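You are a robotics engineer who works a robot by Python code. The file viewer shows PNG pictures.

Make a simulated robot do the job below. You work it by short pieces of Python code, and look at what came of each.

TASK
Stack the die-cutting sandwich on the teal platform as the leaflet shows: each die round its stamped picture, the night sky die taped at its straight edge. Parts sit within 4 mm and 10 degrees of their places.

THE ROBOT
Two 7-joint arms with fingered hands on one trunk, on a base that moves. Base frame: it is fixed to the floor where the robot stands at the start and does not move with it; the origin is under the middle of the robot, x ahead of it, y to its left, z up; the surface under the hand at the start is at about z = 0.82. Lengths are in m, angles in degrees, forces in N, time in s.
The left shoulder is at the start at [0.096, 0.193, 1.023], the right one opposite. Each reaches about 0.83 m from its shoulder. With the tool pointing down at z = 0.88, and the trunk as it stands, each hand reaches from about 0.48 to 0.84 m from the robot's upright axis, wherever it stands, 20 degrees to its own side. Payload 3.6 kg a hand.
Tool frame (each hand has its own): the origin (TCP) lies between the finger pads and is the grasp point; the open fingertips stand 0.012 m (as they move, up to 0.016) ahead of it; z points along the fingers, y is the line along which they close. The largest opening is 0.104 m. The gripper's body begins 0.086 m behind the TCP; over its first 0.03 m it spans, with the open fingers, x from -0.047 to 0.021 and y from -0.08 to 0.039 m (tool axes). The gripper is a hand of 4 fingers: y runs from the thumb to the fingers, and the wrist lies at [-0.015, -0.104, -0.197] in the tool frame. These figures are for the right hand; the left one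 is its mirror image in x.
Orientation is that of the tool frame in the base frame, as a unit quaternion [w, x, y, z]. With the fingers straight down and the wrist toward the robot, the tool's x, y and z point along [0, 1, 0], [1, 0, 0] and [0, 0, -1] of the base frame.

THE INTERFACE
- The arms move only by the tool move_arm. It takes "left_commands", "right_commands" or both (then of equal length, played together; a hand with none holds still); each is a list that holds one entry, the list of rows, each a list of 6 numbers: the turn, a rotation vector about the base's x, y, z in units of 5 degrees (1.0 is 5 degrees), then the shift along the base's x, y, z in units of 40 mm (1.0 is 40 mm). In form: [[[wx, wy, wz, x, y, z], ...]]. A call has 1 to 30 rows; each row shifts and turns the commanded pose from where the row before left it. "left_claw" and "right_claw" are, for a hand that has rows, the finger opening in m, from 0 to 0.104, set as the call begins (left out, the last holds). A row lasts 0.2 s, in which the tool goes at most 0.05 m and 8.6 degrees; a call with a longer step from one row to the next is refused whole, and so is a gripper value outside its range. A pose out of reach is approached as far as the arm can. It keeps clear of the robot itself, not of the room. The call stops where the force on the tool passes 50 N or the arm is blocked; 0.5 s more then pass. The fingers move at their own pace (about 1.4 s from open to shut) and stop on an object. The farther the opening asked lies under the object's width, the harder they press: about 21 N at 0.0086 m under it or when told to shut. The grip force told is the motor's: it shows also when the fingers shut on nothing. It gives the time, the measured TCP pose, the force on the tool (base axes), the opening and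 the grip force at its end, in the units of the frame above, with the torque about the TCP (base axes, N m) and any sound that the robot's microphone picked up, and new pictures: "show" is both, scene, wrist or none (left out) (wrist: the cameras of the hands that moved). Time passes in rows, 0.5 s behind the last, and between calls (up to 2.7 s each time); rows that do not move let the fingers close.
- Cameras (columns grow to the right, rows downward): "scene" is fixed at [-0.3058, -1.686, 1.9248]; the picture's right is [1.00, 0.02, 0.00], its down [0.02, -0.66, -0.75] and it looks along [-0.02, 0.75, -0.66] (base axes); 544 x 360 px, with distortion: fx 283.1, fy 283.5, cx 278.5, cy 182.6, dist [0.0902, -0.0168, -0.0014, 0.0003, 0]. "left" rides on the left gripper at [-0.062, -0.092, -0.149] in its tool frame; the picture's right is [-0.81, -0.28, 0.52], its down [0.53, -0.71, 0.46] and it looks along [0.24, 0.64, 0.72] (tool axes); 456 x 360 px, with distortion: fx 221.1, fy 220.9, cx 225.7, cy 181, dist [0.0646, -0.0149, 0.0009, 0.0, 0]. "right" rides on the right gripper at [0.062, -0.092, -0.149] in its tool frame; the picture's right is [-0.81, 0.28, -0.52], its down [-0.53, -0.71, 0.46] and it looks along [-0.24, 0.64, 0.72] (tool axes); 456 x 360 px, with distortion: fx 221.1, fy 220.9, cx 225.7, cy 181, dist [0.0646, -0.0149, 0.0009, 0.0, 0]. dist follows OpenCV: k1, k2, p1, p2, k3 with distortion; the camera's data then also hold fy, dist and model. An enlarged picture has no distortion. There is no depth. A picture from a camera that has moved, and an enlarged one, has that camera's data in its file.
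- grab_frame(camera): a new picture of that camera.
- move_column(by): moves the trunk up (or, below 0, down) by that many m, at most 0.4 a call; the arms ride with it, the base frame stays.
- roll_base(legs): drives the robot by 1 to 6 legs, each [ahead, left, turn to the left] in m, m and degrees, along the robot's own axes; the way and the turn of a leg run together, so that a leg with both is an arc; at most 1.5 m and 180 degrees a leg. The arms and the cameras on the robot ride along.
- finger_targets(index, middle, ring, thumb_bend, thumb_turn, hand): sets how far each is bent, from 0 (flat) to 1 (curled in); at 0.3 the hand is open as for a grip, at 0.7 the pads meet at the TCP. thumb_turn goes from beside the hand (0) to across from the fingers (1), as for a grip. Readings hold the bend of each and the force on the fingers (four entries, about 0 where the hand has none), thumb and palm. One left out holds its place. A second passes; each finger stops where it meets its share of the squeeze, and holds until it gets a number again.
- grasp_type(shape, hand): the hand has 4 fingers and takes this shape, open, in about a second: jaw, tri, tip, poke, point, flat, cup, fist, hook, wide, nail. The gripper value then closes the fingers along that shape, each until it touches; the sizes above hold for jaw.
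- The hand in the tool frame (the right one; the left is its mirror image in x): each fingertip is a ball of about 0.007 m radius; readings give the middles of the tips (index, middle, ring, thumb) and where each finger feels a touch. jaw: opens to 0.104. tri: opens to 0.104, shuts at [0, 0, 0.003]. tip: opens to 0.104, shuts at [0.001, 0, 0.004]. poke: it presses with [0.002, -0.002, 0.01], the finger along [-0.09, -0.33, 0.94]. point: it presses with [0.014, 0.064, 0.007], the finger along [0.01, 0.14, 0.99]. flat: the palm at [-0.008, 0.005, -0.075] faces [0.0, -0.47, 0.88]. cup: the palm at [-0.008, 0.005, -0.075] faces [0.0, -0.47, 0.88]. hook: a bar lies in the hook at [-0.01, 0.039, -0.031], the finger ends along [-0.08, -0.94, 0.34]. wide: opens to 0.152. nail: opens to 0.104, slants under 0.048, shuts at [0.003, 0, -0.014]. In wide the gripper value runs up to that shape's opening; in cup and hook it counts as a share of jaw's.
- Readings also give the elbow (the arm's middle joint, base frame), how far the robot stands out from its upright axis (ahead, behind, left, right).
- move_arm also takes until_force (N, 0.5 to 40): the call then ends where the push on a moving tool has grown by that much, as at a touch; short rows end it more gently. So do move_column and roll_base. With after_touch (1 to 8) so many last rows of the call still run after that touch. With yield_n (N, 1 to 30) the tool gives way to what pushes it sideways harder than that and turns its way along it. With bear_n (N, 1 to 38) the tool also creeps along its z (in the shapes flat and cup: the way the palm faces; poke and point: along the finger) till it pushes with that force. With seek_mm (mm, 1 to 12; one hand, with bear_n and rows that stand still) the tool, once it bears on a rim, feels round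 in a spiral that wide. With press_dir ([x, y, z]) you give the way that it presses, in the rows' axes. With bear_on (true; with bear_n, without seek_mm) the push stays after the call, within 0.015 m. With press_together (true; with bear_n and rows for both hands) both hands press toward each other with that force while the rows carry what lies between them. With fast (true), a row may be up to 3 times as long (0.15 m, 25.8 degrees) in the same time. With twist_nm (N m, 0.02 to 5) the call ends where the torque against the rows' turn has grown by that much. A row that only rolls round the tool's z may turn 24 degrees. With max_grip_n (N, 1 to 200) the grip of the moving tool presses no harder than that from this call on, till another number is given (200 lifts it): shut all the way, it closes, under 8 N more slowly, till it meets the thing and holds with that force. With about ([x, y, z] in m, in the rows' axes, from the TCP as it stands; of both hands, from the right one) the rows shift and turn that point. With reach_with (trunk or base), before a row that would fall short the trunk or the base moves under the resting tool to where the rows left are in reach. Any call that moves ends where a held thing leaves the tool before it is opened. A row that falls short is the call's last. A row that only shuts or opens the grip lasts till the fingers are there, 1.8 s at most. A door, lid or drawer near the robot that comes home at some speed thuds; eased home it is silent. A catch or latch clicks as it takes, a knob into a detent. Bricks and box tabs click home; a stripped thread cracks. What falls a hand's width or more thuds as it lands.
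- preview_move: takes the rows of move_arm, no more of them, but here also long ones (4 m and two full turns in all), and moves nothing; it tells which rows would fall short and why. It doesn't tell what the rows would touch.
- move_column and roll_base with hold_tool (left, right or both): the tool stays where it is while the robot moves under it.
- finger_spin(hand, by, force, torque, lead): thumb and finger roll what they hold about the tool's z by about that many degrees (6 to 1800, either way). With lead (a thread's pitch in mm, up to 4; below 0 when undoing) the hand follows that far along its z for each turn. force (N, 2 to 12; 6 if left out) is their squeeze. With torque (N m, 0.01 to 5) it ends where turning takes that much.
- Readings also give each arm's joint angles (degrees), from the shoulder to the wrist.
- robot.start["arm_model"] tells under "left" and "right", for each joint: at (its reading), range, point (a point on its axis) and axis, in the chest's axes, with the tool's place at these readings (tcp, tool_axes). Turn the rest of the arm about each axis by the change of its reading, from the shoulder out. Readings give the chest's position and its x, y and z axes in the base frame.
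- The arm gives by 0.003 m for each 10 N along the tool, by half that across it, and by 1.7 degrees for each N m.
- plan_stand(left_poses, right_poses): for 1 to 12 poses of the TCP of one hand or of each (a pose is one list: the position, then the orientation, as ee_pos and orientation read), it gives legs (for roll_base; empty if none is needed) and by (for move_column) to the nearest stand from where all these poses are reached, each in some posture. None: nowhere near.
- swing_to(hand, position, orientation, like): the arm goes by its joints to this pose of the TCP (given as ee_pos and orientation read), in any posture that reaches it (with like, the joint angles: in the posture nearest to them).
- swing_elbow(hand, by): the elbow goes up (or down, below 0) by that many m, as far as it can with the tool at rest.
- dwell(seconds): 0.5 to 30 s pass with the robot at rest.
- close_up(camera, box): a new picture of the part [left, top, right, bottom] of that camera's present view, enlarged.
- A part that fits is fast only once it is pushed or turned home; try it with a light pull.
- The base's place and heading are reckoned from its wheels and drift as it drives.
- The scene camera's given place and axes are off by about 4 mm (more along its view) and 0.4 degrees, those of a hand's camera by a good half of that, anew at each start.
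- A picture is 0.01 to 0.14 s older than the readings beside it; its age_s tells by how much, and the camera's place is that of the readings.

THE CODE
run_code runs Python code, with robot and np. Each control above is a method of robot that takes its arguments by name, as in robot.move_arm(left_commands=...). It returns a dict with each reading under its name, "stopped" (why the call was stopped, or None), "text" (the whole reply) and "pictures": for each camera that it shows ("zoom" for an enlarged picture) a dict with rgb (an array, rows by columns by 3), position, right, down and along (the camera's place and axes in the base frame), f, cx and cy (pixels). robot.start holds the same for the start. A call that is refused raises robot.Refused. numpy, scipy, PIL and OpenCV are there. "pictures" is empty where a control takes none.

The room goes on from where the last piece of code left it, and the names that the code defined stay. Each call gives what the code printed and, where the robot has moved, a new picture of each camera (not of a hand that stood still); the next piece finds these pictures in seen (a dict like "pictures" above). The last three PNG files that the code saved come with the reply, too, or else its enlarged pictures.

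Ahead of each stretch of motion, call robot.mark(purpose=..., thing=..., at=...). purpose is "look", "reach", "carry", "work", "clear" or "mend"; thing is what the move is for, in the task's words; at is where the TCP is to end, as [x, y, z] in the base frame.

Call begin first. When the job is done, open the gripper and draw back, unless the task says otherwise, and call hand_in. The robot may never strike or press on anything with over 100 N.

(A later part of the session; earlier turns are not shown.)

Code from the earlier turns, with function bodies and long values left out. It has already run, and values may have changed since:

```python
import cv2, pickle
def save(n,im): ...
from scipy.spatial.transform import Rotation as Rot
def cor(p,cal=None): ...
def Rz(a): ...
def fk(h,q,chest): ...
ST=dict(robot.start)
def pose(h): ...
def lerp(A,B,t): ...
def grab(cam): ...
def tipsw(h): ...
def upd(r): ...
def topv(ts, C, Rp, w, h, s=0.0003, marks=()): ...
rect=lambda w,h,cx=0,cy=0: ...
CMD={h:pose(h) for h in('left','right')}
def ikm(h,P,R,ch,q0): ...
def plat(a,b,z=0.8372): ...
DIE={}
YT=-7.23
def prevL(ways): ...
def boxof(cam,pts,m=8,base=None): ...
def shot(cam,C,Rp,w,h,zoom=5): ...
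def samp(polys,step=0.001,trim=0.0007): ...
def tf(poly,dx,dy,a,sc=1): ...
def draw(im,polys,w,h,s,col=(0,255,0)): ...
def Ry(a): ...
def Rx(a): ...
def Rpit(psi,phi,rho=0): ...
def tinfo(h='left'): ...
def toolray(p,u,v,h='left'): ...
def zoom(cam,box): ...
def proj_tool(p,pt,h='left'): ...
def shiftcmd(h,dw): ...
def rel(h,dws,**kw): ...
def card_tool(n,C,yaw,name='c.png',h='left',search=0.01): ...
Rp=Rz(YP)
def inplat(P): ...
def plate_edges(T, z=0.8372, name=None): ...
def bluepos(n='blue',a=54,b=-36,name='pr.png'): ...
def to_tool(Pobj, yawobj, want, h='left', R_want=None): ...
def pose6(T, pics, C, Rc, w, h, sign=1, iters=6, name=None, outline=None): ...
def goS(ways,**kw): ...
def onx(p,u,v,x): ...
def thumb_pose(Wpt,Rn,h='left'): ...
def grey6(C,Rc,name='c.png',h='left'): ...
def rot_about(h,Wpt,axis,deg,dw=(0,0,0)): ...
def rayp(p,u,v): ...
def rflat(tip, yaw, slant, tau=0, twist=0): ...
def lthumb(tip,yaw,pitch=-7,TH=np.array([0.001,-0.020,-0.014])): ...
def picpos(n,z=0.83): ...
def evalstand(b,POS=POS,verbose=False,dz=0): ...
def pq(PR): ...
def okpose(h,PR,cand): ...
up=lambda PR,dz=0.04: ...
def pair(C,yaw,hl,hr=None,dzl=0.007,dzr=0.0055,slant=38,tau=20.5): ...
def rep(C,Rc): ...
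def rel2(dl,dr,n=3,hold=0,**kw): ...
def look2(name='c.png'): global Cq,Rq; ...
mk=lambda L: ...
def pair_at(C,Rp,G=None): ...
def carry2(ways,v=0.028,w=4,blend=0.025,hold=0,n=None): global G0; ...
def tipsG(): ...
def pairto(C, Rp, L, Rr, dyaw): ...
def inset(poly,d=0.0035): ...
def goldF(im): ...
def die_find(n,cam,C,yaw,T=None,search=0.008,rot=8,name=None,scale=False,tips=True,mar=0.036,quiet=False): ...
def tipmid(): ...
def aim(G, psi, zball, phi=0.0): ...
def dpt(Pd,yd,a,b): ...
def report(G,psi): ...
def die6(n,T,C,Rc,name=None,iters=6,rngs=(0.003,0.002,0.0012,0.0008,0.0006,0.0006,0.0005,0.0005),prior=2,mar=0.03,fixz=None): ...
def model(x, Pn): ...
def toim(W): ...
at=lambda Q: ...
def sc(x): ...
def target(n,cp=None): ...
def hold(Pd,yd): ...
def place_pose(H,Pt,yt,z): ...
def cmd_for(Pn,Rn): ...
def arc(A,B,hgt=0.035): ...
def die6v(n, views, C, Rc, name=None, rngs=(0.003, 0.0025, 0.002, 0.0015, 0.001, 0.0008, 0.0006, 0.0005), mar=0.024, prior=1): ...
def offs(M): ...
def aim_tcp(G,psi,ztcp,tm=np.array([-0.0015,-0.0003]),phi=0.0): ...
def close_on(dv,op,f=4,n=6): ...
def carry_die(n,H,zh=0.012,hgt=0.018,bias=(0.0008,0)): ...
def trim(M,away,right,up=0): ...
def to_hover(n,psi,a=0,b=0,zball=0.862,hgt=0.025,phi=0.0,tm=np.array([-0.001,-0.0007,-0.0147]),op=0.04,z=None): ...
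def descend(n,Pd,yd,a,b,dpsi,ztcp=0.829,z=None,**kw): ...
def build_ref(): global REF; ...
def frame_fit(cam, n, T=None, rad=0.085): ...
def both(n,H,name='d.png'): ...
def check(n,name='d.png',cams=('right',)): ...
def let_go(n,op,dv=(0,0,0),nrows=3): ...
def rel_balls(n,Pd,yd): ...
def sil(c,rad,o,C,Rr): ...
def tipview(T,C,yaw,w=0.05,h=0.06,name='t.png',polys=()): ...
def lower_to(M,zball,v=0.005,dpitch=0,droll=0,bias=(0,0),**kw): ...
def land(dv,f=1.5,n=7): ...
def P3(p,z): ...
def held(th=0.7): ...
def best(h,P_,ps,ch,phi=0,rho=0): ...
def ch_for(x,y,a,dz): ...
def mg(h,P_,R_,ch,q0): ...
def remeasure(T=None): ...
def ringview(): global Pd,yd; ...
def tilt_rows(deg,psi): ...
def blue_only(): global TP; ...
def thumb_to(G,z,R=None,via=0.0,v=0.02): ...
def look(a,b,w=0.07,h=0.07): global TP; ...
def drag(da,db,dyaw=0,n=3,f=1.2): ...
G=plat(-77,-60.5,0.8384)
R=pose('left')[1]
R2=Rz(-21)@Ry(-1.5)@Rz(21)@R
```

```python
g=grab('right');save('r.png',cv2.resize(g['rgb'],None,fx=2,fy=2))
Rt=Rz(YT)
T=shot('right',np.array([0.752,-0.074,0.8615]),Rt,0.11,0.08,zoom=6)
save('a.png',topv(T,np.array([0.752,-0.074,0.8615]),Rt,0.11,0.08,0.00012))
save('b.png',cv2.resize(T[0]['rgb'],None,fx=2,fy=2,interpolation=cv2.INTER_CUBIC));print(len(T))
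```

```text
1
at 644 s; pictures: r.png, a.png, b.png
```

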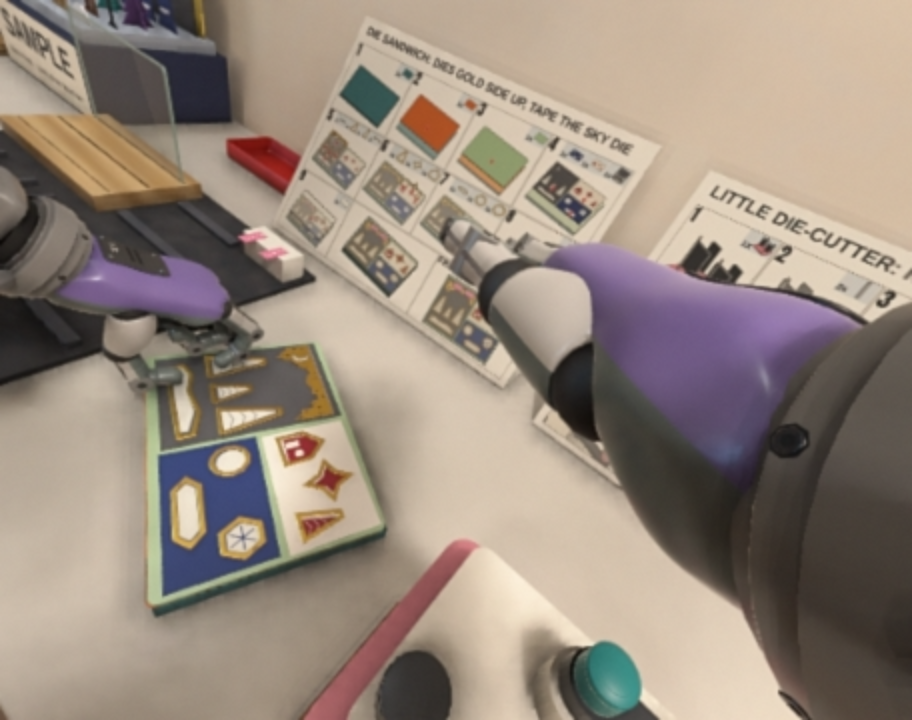

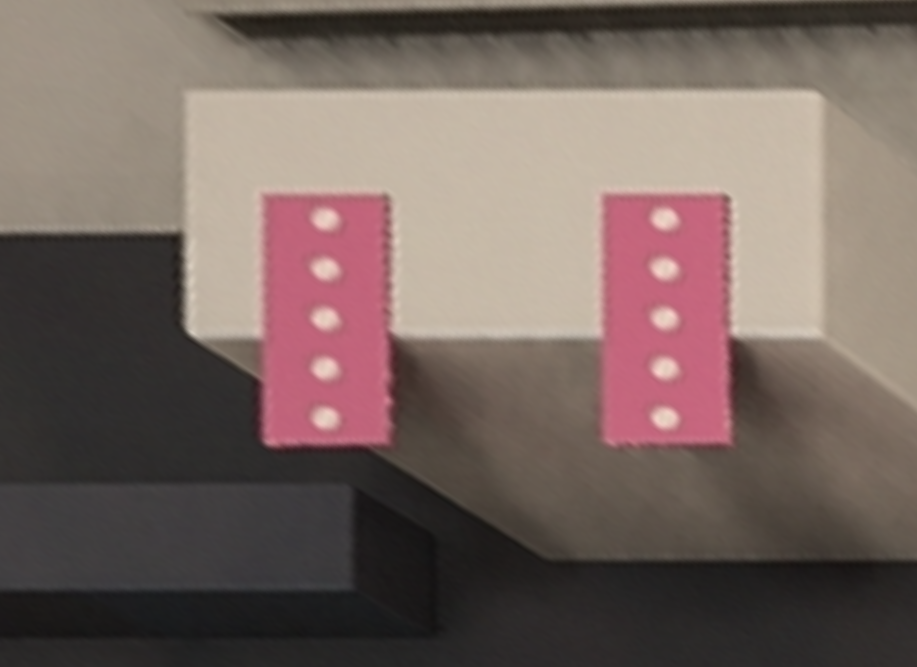

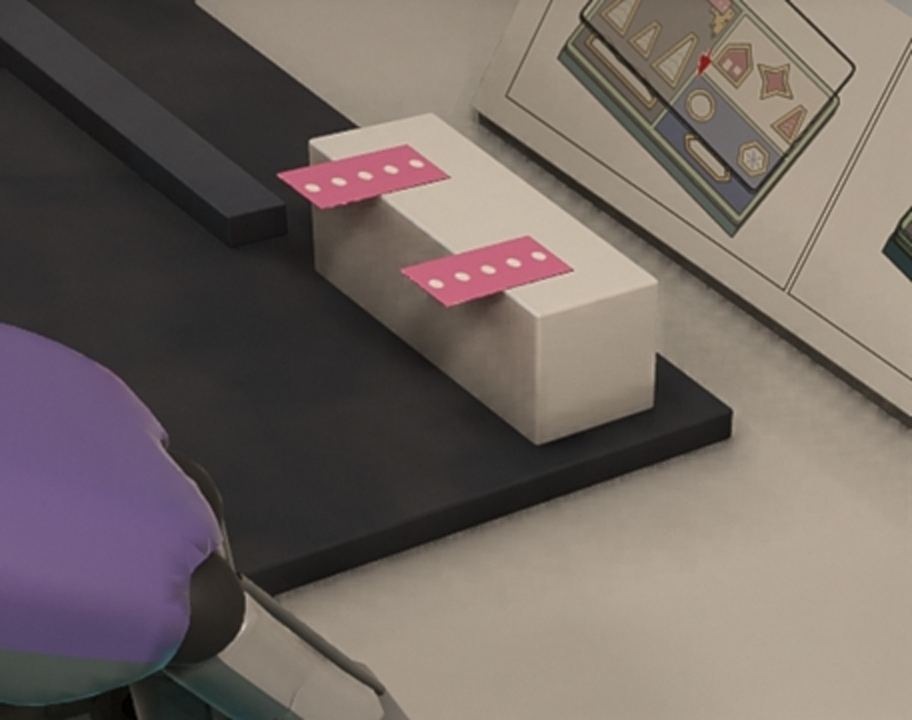

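```python
print({k:(v if k!='S' else '..') for k,v in DIE['hex'].items()})
def pinkF(im):
    f=im.astype(np.float32)+6
    return np.clip((f[...,0]-f[...,1])/(f[...,0]+f[...,1])*3,0,1)*np.clip(((f[...,2]/f[...,1])-0.85)/0.2,0,1)*np.clip((f[...,0]/f[...,2]-1.1)/0.2,0,1)
pl=np.array(rect(0.015,0.030));DIE['tape']=dict(poly=pl,inner=None,wh=np.array([0.015,0.030]),S=samp([pl]))
class pink:
    def __enter__(s):
        global goldF; s.g=goldF; goldF=pinkF
    def __exit__(s,*a):
        global goldF; goldF=s.g
with pink():
    A1=die_find('tape','right',[0.755,-0.058,0.8617],YT,search=0.008,rot=5,scale=False,tips=False)
    A2=die_find('tape','right',[0.750,-0.099,0.8617],YT,search=0.008,rot=5,scale=False,tips=False)
save('a.png',np.hstack([A1[2],A2[2]]))
G1=np.array([0.751,-0.053,0.8617])-Rz(YT)[:,0]*0.009
Wp=(np.r_[G1[:2],0.885],Rpit(YT-90,-1.2))
W0=(CMD['left'][0]+[0,0,0.02],CMD['left'][1]);W1=(np.r_[lerp(W0,Wp,0.5)[0][:2],0.905],lerp(W0,Wp,0.5)[1])
r=prevL([W0,W1,Wp,(Wp[0]-[0,0,0.035],Wp[1])]);print(ST['left_joints'] if 'left_joints' in ST else [k for k in ST if 'left' in k])
```

```text
{'C': array([ 0.7214, -0.0735,  0.8296]), 'poly': array([[ 0.0162, -0.0003],
       [ 0.0085,  0.0137],
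       [-0.0081,  0.0141],
       [-0.0162,  0.0005],
       [-0.0081, -0.0139],
       [ 0.0081, -0.0141]]), 'pts': array([[-0.0002,  0.0162],
       [-0.    ,  0.016 ],
       [-0.0006,  0.0159],
       ...,
       [-0.0002, -0.0159],
       [-0.0006, -0.0161],
       [-0.0005, -0.0162]], shape=(2144, 2)), 'yaw': -7.23, 'inner': array([[-0.0121,  0.0005],
       [-0.0061,  0.0106],
       [ 0.0064,  0.0102],
       [ 0.0121, -0.0002],
       [ 0.006 , -0.0106],
       [-0.0054, -0.0105],
       [-0.0062, -0.0102]]), 'S': '..', 'wh': array([0.0324, 0.0282]), 'turned': True}
tape right found [ 0.7547 -0.0589  0.8617] yaw -5.28 scale 1.0000 good 0.60
tape right found [ 0.7502 -0.0989  0.8617] yaw -8.23 scale 1.0000 good 0.84
every row is in reach
['left_ee_pos', 'left_orientation', 'left_contact_force', 'left_wrist_torque', 'left_opening', 'left_finger_force', 'left_shape', 'left_bend', 'left_finger forces', 'left_fingertips', 'left_joint angles', 'left_elbow', 'trunk travel left (down, up)', "left joints allow a turn about the tool's z of", 'left_mean force', 'stopped in row 5 (left hand)', 'stopped in row 3 (left hand)', 'stopped in row 1 (left hand)', 'stopped in row 6 (left hand)', 'stopped in row 7 (left hand)', 'stopped in row 9 (left hand)', 'stopped in row 8 (left hand)', 'stopped in row 4 (left hand)', 'left_touch']
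at 644 s; pictures: scene, a.png
```

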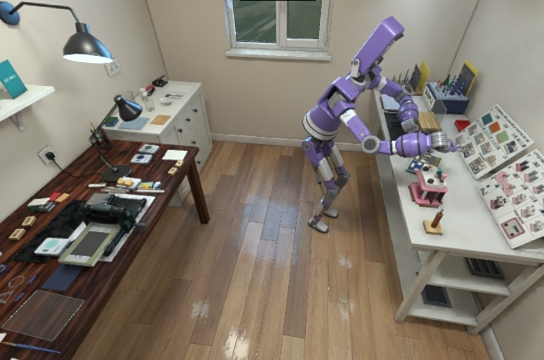

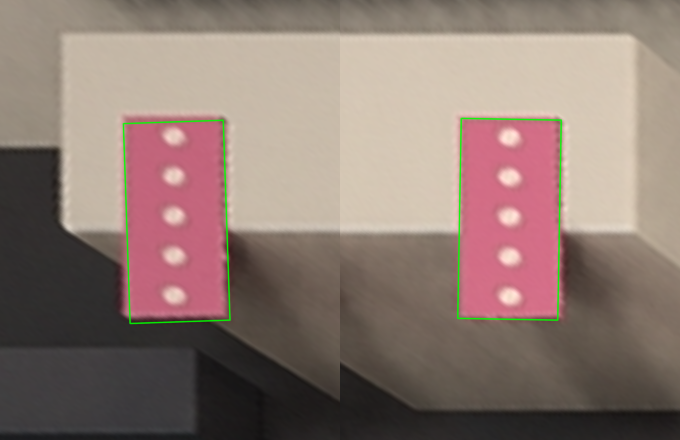

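```python
def pinkF(im):
    f=im.astype(np.float32);return np.clip(((f[...,0]-f[...,1])+0.6*(f[...,2]-f[...,1]))/200,0,1)
with pink():
    A1=die_find('tape','right',[0.755,-0.058,0.8617],YT,search=0.008,rot=5,scale=False,tips=False)
    A2=die_find('tape','right',[0.750,-0.099,0.8617],YT,search=0.008,rot=5,scale=False,tips=False)
save('a.png',np.hstack([A1[2],A2[2]]))
print(ST['left_joint angles'],ST['left_elbow'],[ (k,ST[k]) for k in ST if 'chest' in k])
```

```text
tape right found [ 0.7554 -0.0586  0.8617] yaw -7.05 scale 1.0000 good 0.87
tape right found [ 0.7504 -0.099   0.8617] yaw -6.87 scale 1.0000 good 0.96
[82.4, 40.0, -87.2, 107.1, 17.2, -75.6, 88.9] [0.4921, 0.1501, 1.0804] [('chest position', [0.0943, -0.0369, 1.221]), ('chest axes', [[0.7786, -0.4774, -0.4073], [0.5228, 0.8525, 0.0], [0.3472, -0.2129, 0.9133]])]
at 644 s; pictures: a.png
```

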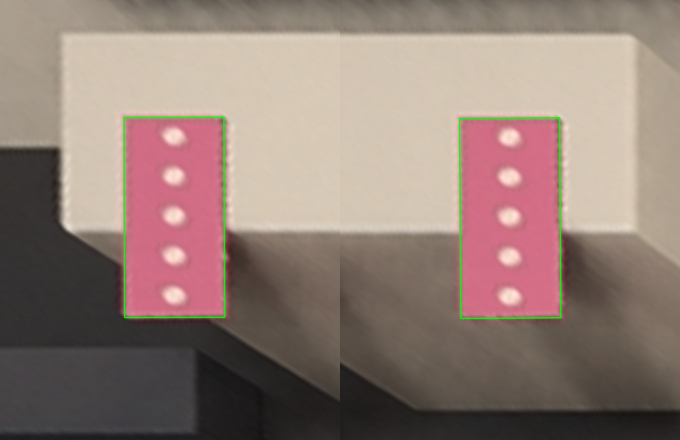

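```python
chn=(np.array(ST['chest position']),np.array(ST['chest axes']).T)
q0=np.array(ST['left_joint angles'])
p,Rc,pts,axs=fk('left',q0,chn);print(np.round(p,4),pose('left')[0]);print(np.round(pts,3))
for W in [W1,Wp,(Wp[0]-[0,0,0.035],Wp[1])]:
    q,e,m,pts=ikm('left',W[0],W[1],chn,q0);q0=q;print(np.round(q),round(e,4),np.round(m));print(np.round(pts[[3,4,5,6]],3))
```

```text
[ 0.5776 -0.1875  0.8339] [ 0.5796 -0.1893  0.8357]
[[ 0.175  0.06   1.213]
 [ 0.211  0.118  1.213]
 [ 0.294  0.137  1.175]
 [ 0.491  0.155  1.079]
 [ 0.501  0.063  1.05 ]
 [ 0.466 -0.127  1.018]
 [ 0.501 -0.141  0.978]]
[ 78.  57. -63.  98.  62. -49.  12.] 0.0 [ 92.  80.  84.  46. 102.  66. 160.]
[[ 0.478  0.244  1.11 ]
 [ 0.538  0.169  1.099]
 [ 0.61  -0.013  1.095]
 [ 0.63  -0.044  1.053]]
[ 82.  39. -39.  43.  89. -79. -76.] 0.0 [ 88.  62. 108.  41.  75.  36.  96.]
[[0.499 0.154 1.096]
 [0.593 0.136 1.079]
 [0.771 0.054 1.08 ]
 [0.766 0.02  1.037]]
[ 80.  34. -32.  37.  83. -79. -82.] 0.0 [ 90.  57. 115.  35.  81.  36.  90.]
[[0.495 0.134 1.083]
 [0.587 0.122 1.057]
 [0.771 0.054 1.045]
 [0.766 0.02  1.002]]
at 644 s; pictures: none, as the robot has not moved
```

```python
robot.mark(purpose='reach',thing='tape',at=[float(G1[0]),float(G1[1]),0.853])
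CMD['left']=pose('left')
W0=(CMD['left'][0]+[0,0,0.02],CMD['left'][1])
Wp=(np.r_[G1[:2]-Rz(YT)[:2,0]*0.004,0.875],Rpit(YT-90,-1.2))
Wm=lerp(W0,Wp,0.45);Wn=lerp(W0,Wp,0.95)
r=goS([W0,(np.r_[Wm[0][:2],0.90],Wm[1]),(np.r_[Wn[0][:2],0.892],Wn[1]),Wp],blend=0.015,v=0.025)
tinfo()
with pink():
    AL=die_find('tape','left',[0.751,-0.053,0.8617],YT,search=0.008,rot=5,mar=0.05)
    AR=die_find('tape','right',[0.7554,-0.0586,0.8617],YT,search=0.004,rot=5,mar=0.05)
save('a.png',np.hstack([AL[2],AR[2]]))
```

```text
left rows 15 err mm [-0.1 -1.  -2.5] deg [-0.19 -0.18  0.01]
t 647.2 pos [0.738, -0.0524, 0.8725] F [0.0, 0.7, -0.8] open 0.0255 grip 0.1 ff [0.0, 0.0, 0.0, 0.0, 0.0, 0.0]
   tips mm [[-2.1, 20.1, -13.8], [9.2, -4.3, -47.4], [24.7, -6.8, -54.8], [-2.9, -20.3, -14.8]] z [0.8868 0.9198 0.9272 0.8868]
   touch-tip (tool mm) [None, None, None, None]
tape left found [ 0.7499 -0.0555  0.8617] yaw -7.09 scale 1.0000 good 0.42
tape right found [ 0.7555 -0.0586  0.8617] yaw -6.91 scale 1.0000 good 0.61
at 647 s; pictures: scene, left, a.png
```

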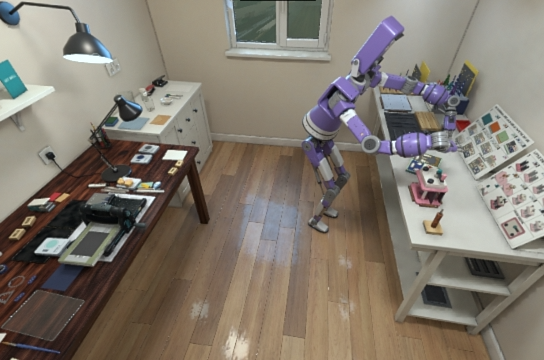

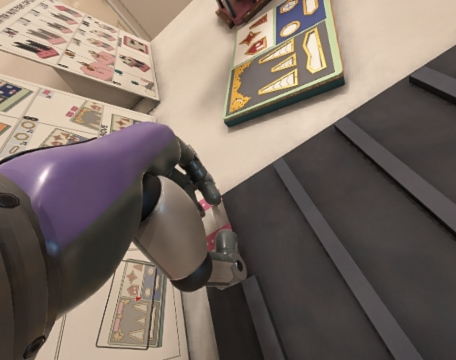

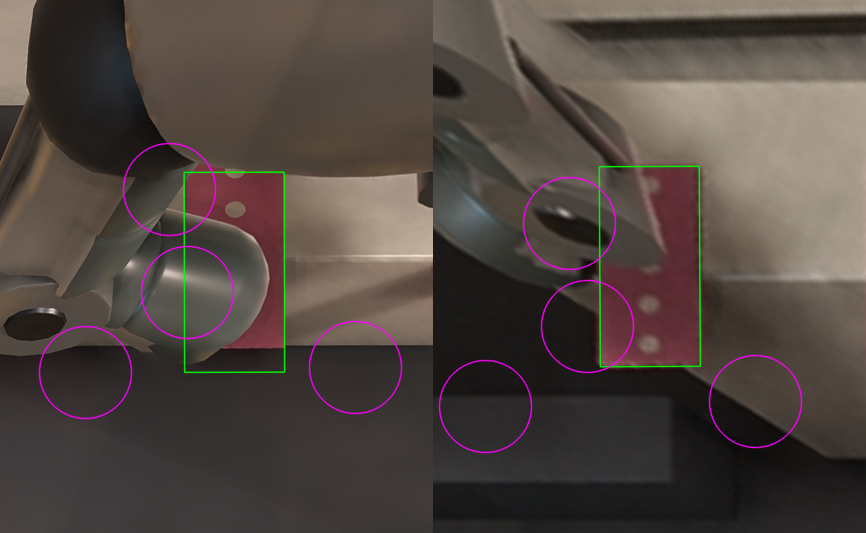

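```python
with pink(): AL=die_find('tape','left',[0.7534,-0.0559,0.8617],YT,search=0.0015,rot=1,mar=0.05)
Rt=Rz(YT);Gt=AL[0]-Rt[:,0]*0.009
W=aim_tcp(Gt,YT-90,0.8600,phi=-1.2)
r=goS([W],v=0.008,hold=1);tinfo()
def tapeview(C,yaw=None,name='a.png',s=0.00008,w=0.07,h=0.056,cams=('left','right')):
    yaw=YT if yaw is None else yaw
    ims=[]
    for cam in cams:
        T=shot(cam,C,Rz(yaw),w,h,zoom=6);im=topv(T,C,Rz(yaw),w,h,s);im=np.uint8(np.clip(im*1.5,0,255));o=cor(T[0])['position'];t=tipsw('left')
        draw(im,[sil(t[0],0.0072,o,C,Rz(yaw)),sil(t[3],0.0086,o,C,Rz(yaw))],w,h,s,(255,0,255));draw(im,[rect(0.015,0.03)],w,h,s);ims.append(im)
    save(name,np.hstack(ims))
tapeview(AL[0]);rel_balls('tape',AL[0],YT)
```

```text
tape left found [ 0.7535 -0.0559  0.8617] yaw -7.16 scale 1.0000 good 0.44
left rows 4 err mm [ 0.   0.6 -2. ] deg [-0.13 -0.14  0.24]
t 648.4 pos [0.7461, -0.0538, 0.8605] F [0.1, 0.3, 0.2] open 0.0255 grip 0.1 ff [0.0, 0.0, 0.0, 0.1, 0.0, 0.1]
   tips mm [[-2.1, 20.1, -13.8], [9.2, -4.3, -47.4], [24.7, -6.8, -54.8], [-2.9, -20.3, -14.8]] z [0.8747 0.9078 0.9151 0.8749]
   touch-tip (tool mm) [None, None, None, None]
index at right 18.7 away -9.6 z 0.8747; thumb right -21.7 away -10.6 z 0.8749
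at 648 s; pictures: scene, left, a.png
```

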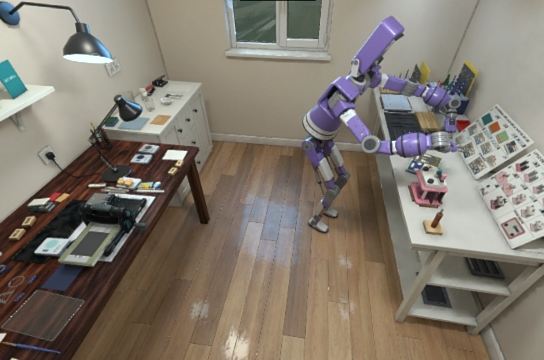

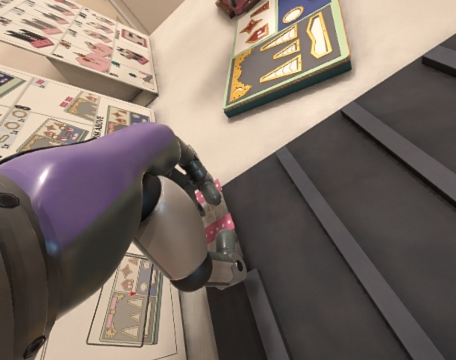

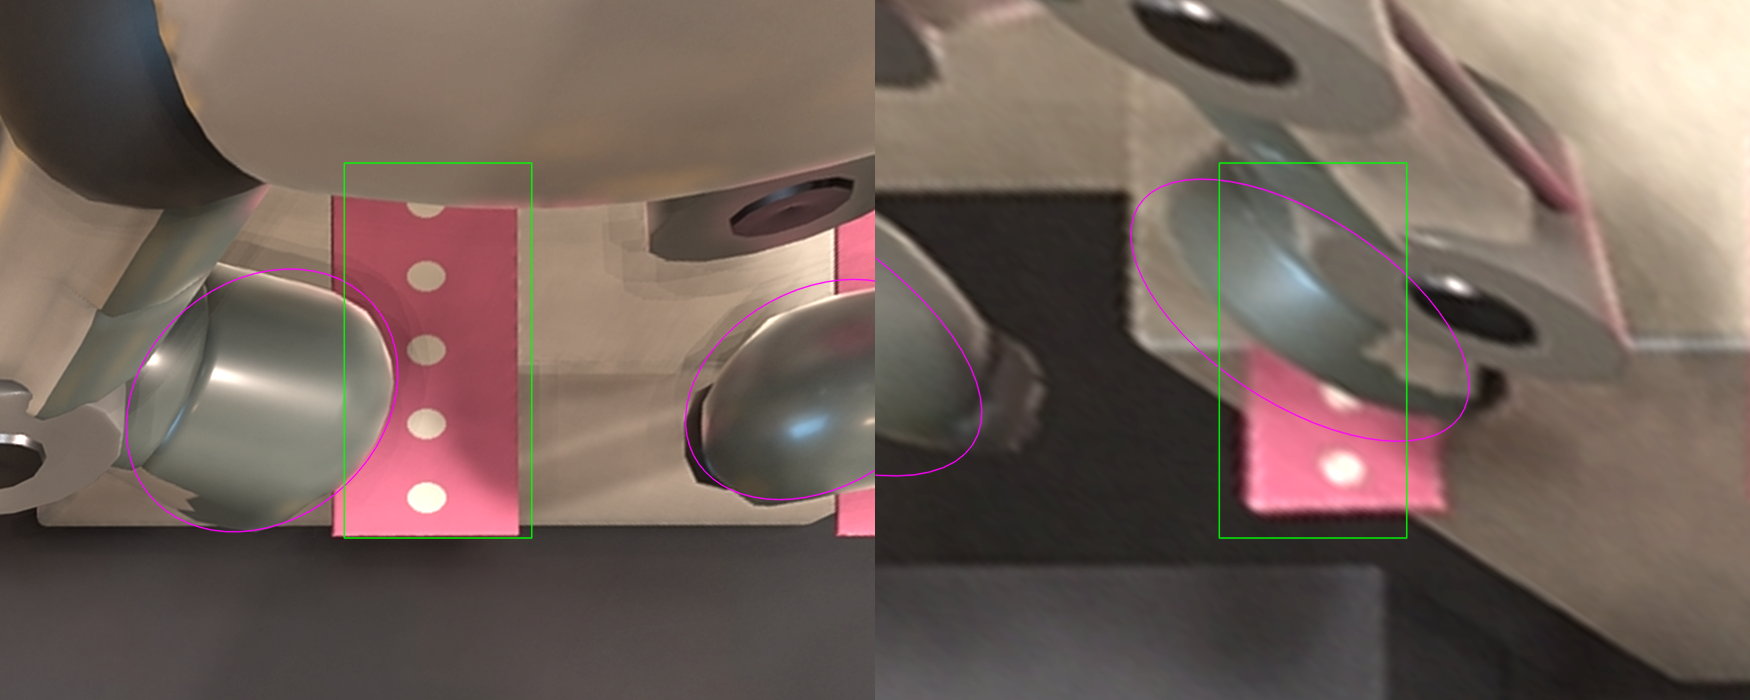

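```python
from scipy import ndimage as ndi
def dots(cam,C,Rr,T=None,s=0.00005,w=0.024,h=0.04):
    T=T or shot(cam,C,Rr,w,h,zoom=6);im=topv(T,C,Rr,w,h,s).astype(np.float32)
    f=cv2.GaussianBlur(im[...,1]/(im[...,0]+1),(0,0),1.5);pk=f<0.62;wh=f>0.74
    lab,n=ndi.label(~(f<0.70));out=[]
    for i in range(1,n+1):
        m=lab==i;A=m.sum()*s*s*1e6
        if 3<A<12:
            yy,xx=np.nonzero(m)
            if xx.min()>0 and yy.min()>0 and xx.max()<m.shape[1]-1 and yy.max()<m.shape[0]-1: out.append(((xx.mean()+.5)*s-w/2,h/2-(yy.mean()+.5)*s,A))
    out.sort(key=lambda q:q[1]);return np.array(out),T
for k in range(2):
    D,T=dots('left',AL[0],Rt);print(np.round(D*[1000,1000,1],2),np.diff(D[:,1])*1000)
D2,T2=dots('right',A2[0],Rt);print(np.round(D2*[1000,1000,1],2),np.diff(D2[:,1])*1000)
print(cor(T[0])['position'],cor(T2[0])['position'])
```

```text
[[ -0.87 -11.81   5.92]
 [ -0.89  -5.9    5.76]
 [ -0.9    0.01   5.54]
 [ -0.93   5.92   5.53]] [5.9058 5.9078 5.9107]
[[ -0.87 -11.81   5.95]
 [ -0.89  -5.9    5.78]
 [ -0.9    0.     5.6 ]
 [ -0.92   5.92   5.57]] [5.9081 5.9044 5.9152]
[[ -0.08 -11.77   6.41]
 [ -0.1   -5.77   6.12]
 [ -0.12   0.2    6.34]
 [ -0.11   6.17   6.17]
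 [ -0.14  12.16   6.23]] [5.9981 5.971  5.9727 5.9882]
[0.6939 0.0459 1.0043] [ 0.4022 -0.4741  1.1693]
at 648 s; pictures: 5685_zoom.png, 5687_zoom.png, 5689_zoom.png
```

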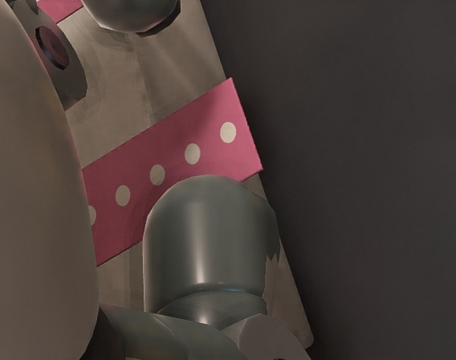

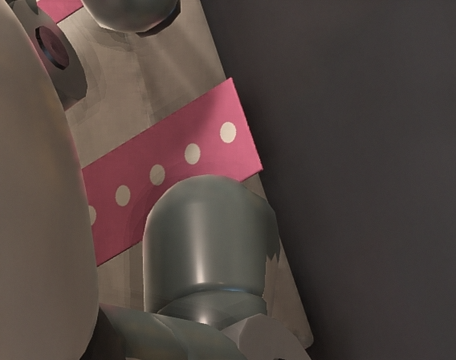

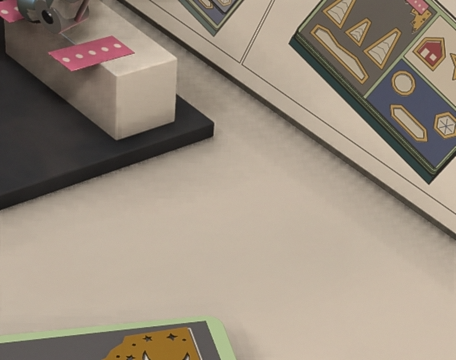

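```python
def tape_left(C,Rr):
    D,T=dots('left',C,Rr);o=cor(T[0])['position']
    sp=np.polyfit(np.round((D[:,1]-D[0,1])/0.006),D[:,1],1)[0];k=sp/0.006
    idx=np.round((D[:,1]-D[0,1])/sp)-2
    cx=np.polyfit(idx,D[:,0],1);cy=np.polyfit(idx,D[:,1],1)
    Cp=C+Rr@[cy[1],-cx[1],0];Cw=o+(Cp-o)/k
    print('n',len(D),'spacing %.3f'%(sp*1e3),'centre',np.round(Cw,4),'dyaw %.1f'%np.degrees(-cx[0]/cy[0]))
    t=tipsw('left');q=(t[[0,3]]-Cw)@Rr*1000
    print('index right %.1f away %.1f up %.1f; thumb right %.1f away %.1f up %.1f'%(-q[0,1],q[0,0],q[0,2],-q[1,1],q[1,0],q[1,2]))
    return Cw,q
Ct,q=tape_left(AL[0],Rt)
dv=Rt@np.array([0.001,-0.0012,0])
rows=[[0,0,0]+list((dv+[0,0,-0.003])/0.04)]+[[0,0,0,0,0,-0.0018/0.04]]*3
r=upd(robot.move_arm(left_commands=[rows],until_force=2.0));print(r['stopped']);shiftcmd('left',dv+[0,0,-0.0084]);tinfo()
Ct,q=tape_left(Ct,Rt);tapeview(Ct)
```

```text
n 4 spacing 5.909 centre [ 0.7545 -0.0566  0.8595] dyaw 0.2
index right 18.1 away -10.7 up 15.2; thumb right -22.3 away -11.7 up 15.4
None
t 649.5 pos [0.7454, -0.0531, 0.8516] F [0.0, 0.2, 0.7] open 0.0255 grip 0.1 ff [0.0, 0.0, 0.0, 0.1, 0.1, 0.1]
   tips mm [[-2.1, 20.1, -13.8], [9.2, -4.3, -47.4], [24.7, -6.8, -54.8], [-2.9, -20.3, -14.8]] z [0.8658 0.8989 0.9062 0.866 ]
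   touch-tip (tool mm) [None, None, None, None]
n 4 spacing 5.986 centre [ 0.7546 -0.0575  0.8592] dyaw 0.3
index right 16.6 away -11.7 up 6.6; thumb right -23.8 away -12.7 up 6.8
at 650 s; pictures: scene, left, a.png
```

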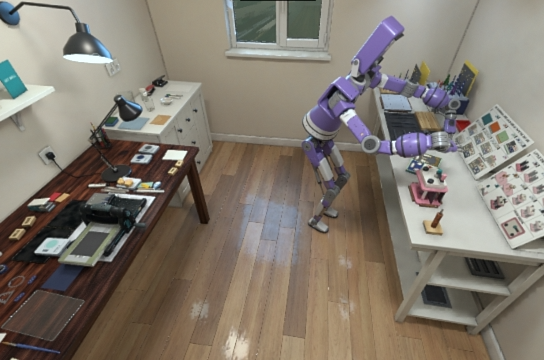

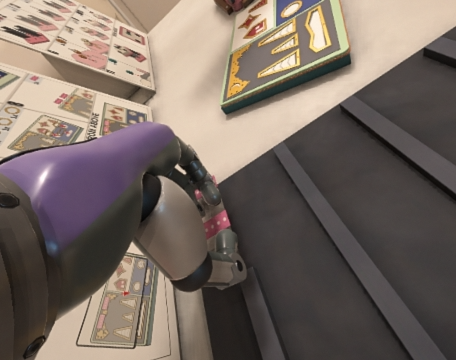

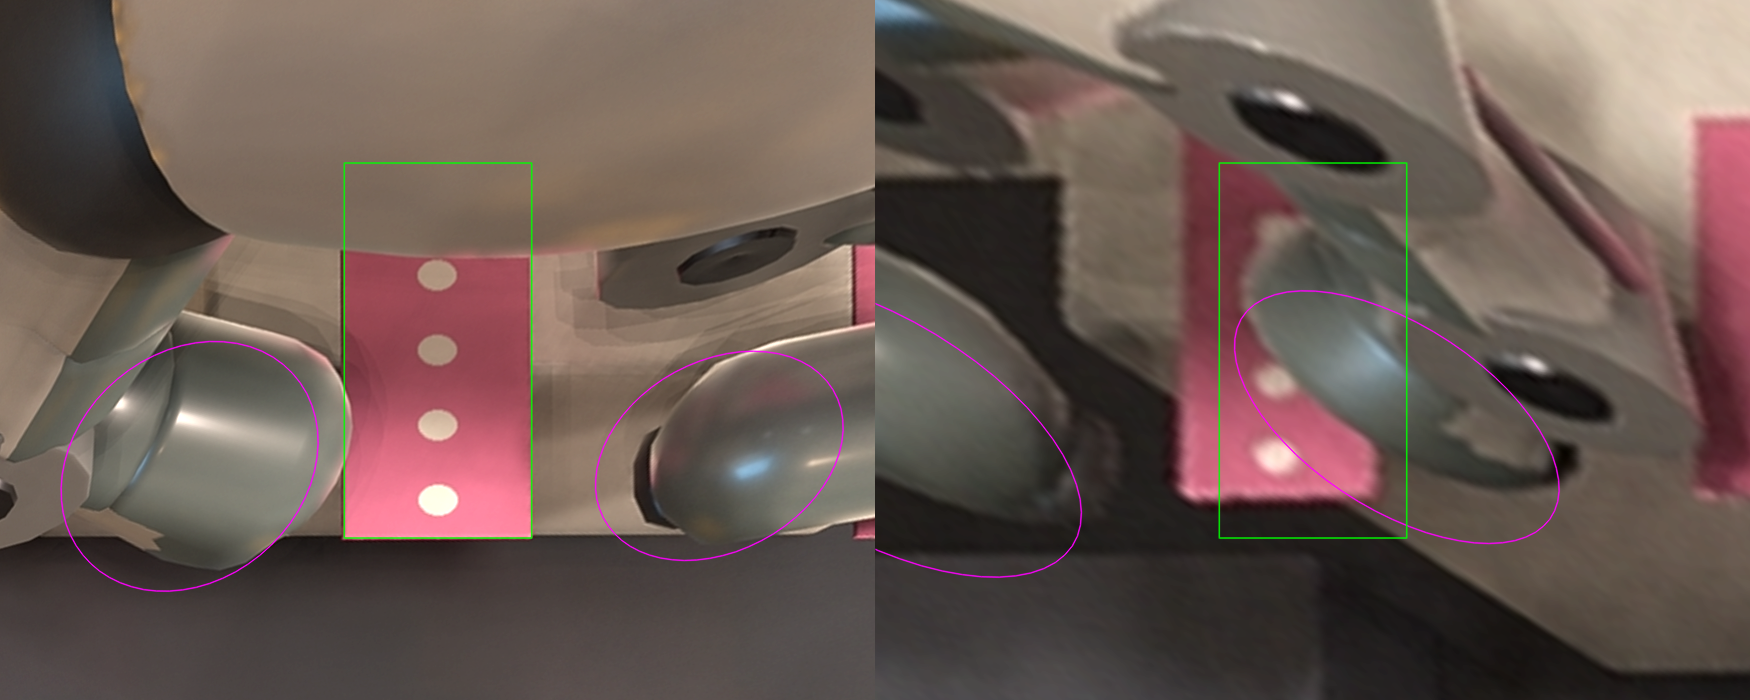

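```python
s0=robot.start;p0=s0['pictures']['left']
q_=s0['left_orientation'];R0=Rot.from_quat([q_[1],q_[2],q_[3],q_[0]]).as_matrix();P0=np.array(s0['left_ee_pos'])
MO=(np.array(p0['position'])-P0)@R0;MR=R0.T@np.stack([p0['right'],p0['down'],p0['along']],1);print(MO,MR)
def campose():
    p=grab('left');R=np.stack([p['right'],p['down'],p['along']],1)@MR.T;return np.array(p['position'])-R@MO,R
for k in range(2): print(np.round(campose()[0],4),pose('left')[0])
def sync():
    P,R=campose();q=Rot.from_matrix(R).as_quat();ST['left_ee_pos']=np.round(P,4).tolist();ST['left_orientation']=[q[3],q[0],q[1],q[2]]
sync();Ct,q=tape_left(Ct,Rt);tapeview(Ct)
```

```text
[-0.0637 -0.0946 -0.1497] [[-0.8101  0.5335  0.2432]
 [-0.2759 -0.7129  0.6447]
 [ 0.5173  0.4552  0.7246]]
[ 0.7468 -0.0577  0.8519] [ 0.7454 -0.0531  0.8516]
[ 0.7468 -0.0577  0.8519] [ 0.7454 -0.0531  0.8516]
n 4 spacing 6.002 centre [ 0.7546 -0.0575  0.8592] dyaw 0.3
index right 21.0 away -9.7 up 6.9; thumb right -19.4 away -10.8 up 7.1
at 650 s; pictures: a.png
```

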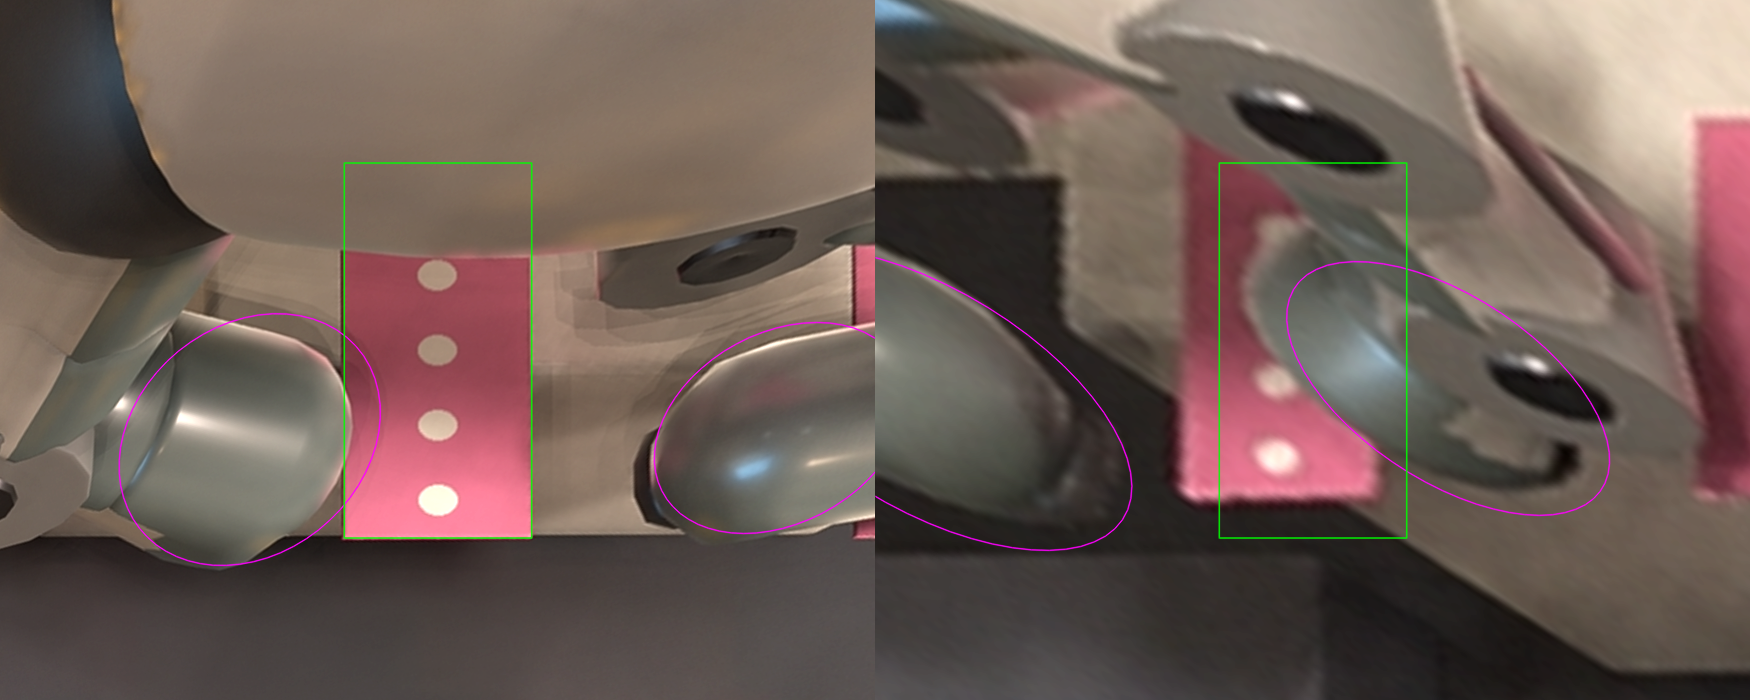

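```python
MO=np.array([-0.062,-0.092,-0.149])
robot.mark(purpose='reach',thing='tape',at=[0.7468,-0.056,0.851])
r=rel('left',[Rt@np.array([0.0014,0,-0.0009]),[0,0,0]],left_claw=0.018)
sync();tinfo();Ct,q=tape_left(Ct,Rt);tapeview(Ct)
```

```text
t 650.4 pos [0.7455, -0.0571, 0.8535] F [0.7, 0.0, -0.3] open 0.022 grip 0.7 ff [0.0, 0.1, 0.1, 0.0, 0.1, 0.1]
   tips mm [[-2.7, 17.7, -14.1], [8.3, -4.1, -48.2], [25.1, -7.3, -55.7], [-3.2, -17.1, -14.7]] z [0.868  0.9016 0.9091 0.8678]
   touch-tip (tool mm) [None, None, None, None]
n 4 spacing 6.080 centre [ 0.7539 -0.0587  0.861 ] dyaw 0.2
index right 16.9 away -11.2 up 6.9; thumb right -17.9 away -11.8 up 6.8
at 650 s; pictures: scene, left, a.png
```

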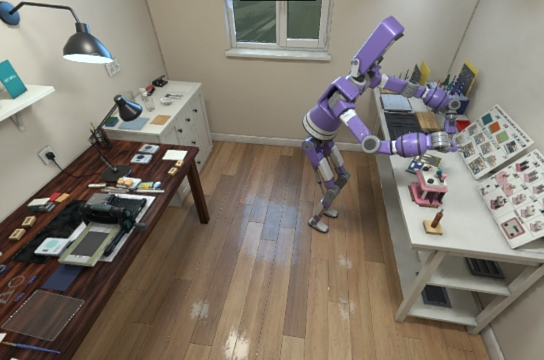

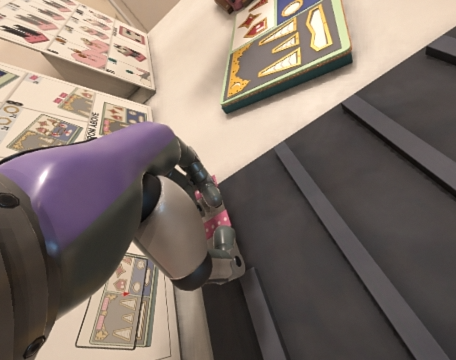

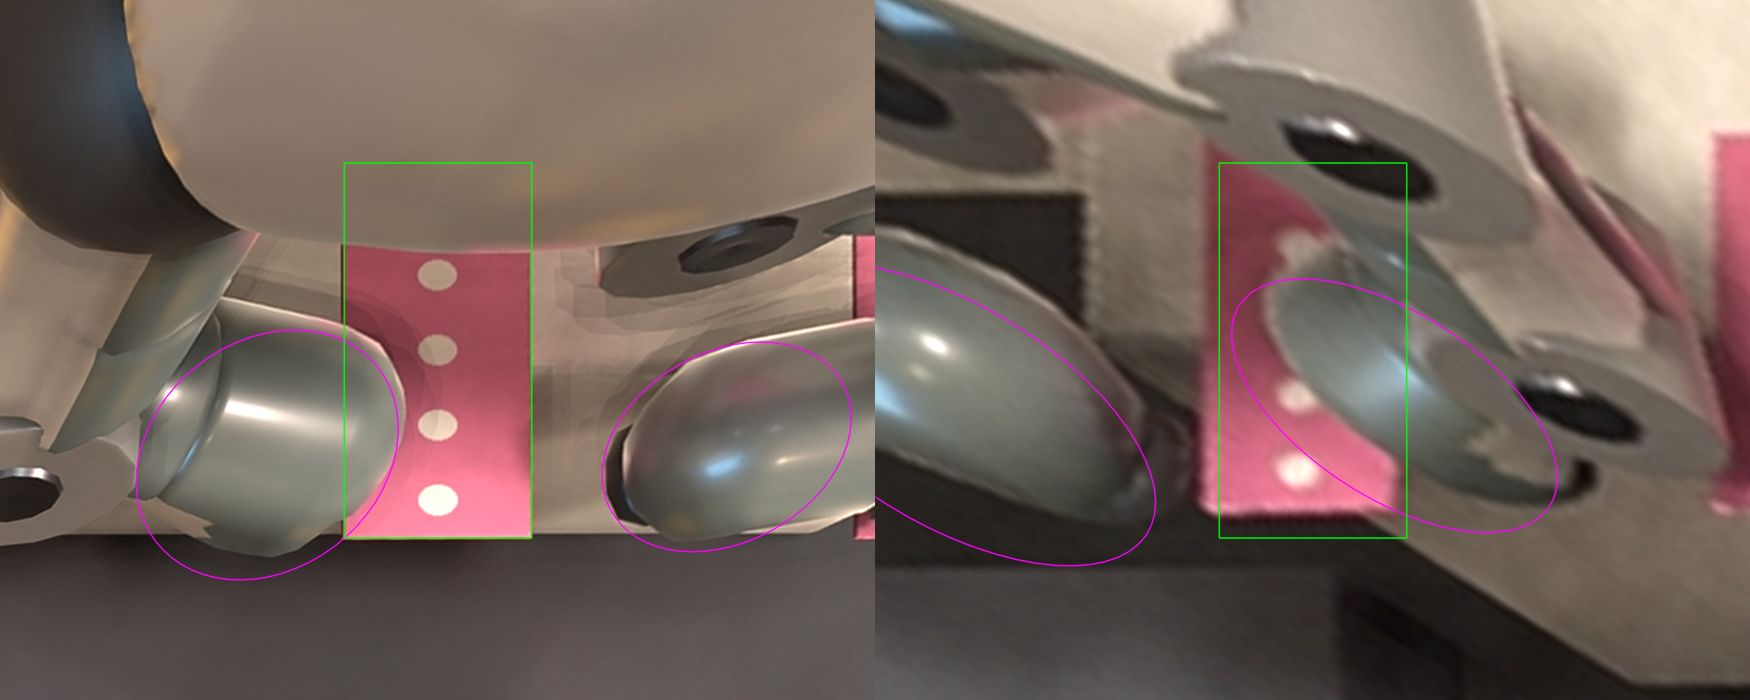

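```python
r=close_on(Rt@np.array([0.0003,0.0021,0]),0.005,f=1.5,n=6)
sync();Ct2,q=tape_left(Ct,Rt);tapeview(Ct2)
```

```text
t 652.1 pos [0.7474, -0.0535, 0.8507] F [0.1, 0.0, -0.2] open 0.0091 grip 1.8 ff [0.9, 0.1, 0.0, 0.1, 0.9, 0.1]
   tips mm [[-4.4, 9.5, -14.5], [8.8, -3.7, -50.8], [24.9, -6.9, -58.0], [-2.2, -13.5, -16.9]] z [0.8654 0.9014 0.9085 0.8673]
   touch-tip (tool mm) [[1.8, -4.6, 5.6], None, None, [-2.7, 2.8, 8.3]]
numpy/lib/_polynomial_impl.py:674: RuntimeWarning: invalid value encountered in divide
  lhs /= scale
Traceback (most recent call last):
  File "code353", line 2, in <module>
    sync();Ct2,q=tape_left(Ct,Rt);tapeview(Ct2)
                 ~~~~~~~~~^^^^^^^
  File "code350", line 3, in tape_left
    sp=np.polyfit(np.round((D[:,1]-D[0,1])/0.006),D[:,1],1)[0];k=sp/0.006
       ~~~~~~~~~~^^^^^^^^^^^^^^^^^^^^^^^^^^^^^^^^^^^^^^^^^^
numpy.linalg.LinAlgError: SVD did not converge in Linear Least Squares
at 652 s; pictures: scene, left, 5736_zoom.png
```

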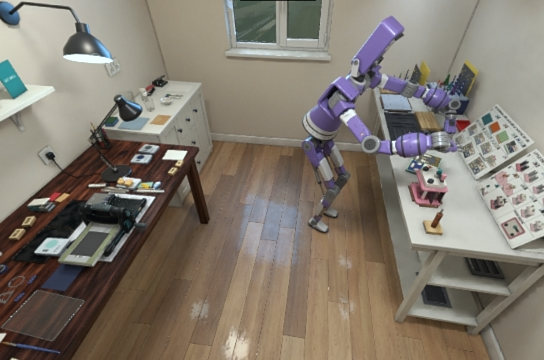

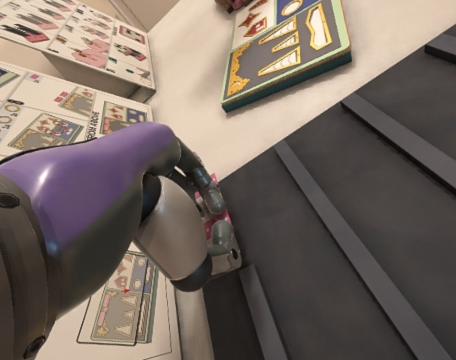

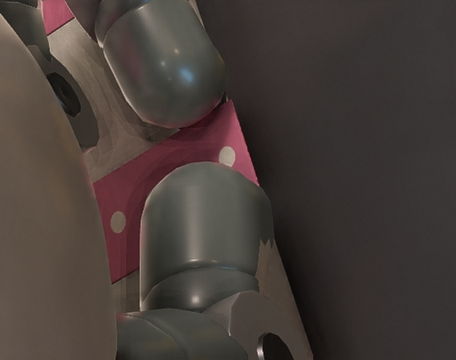

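```python
tapeview(Ct)
bx=boxof('right',[Ct+Rt@[a,b,c] for a in(-.025,.02) for b in (-.03,.03) for c in (-0.005,0.02)],2);z=zoom('right',bx);save('b.png',cv2.resize(z['rgb'],None,fx=2,fy=2,interpolation=cv2.INTER_CUBIC))
```

```text
at 652 s; pictures: a.png, b.png
```

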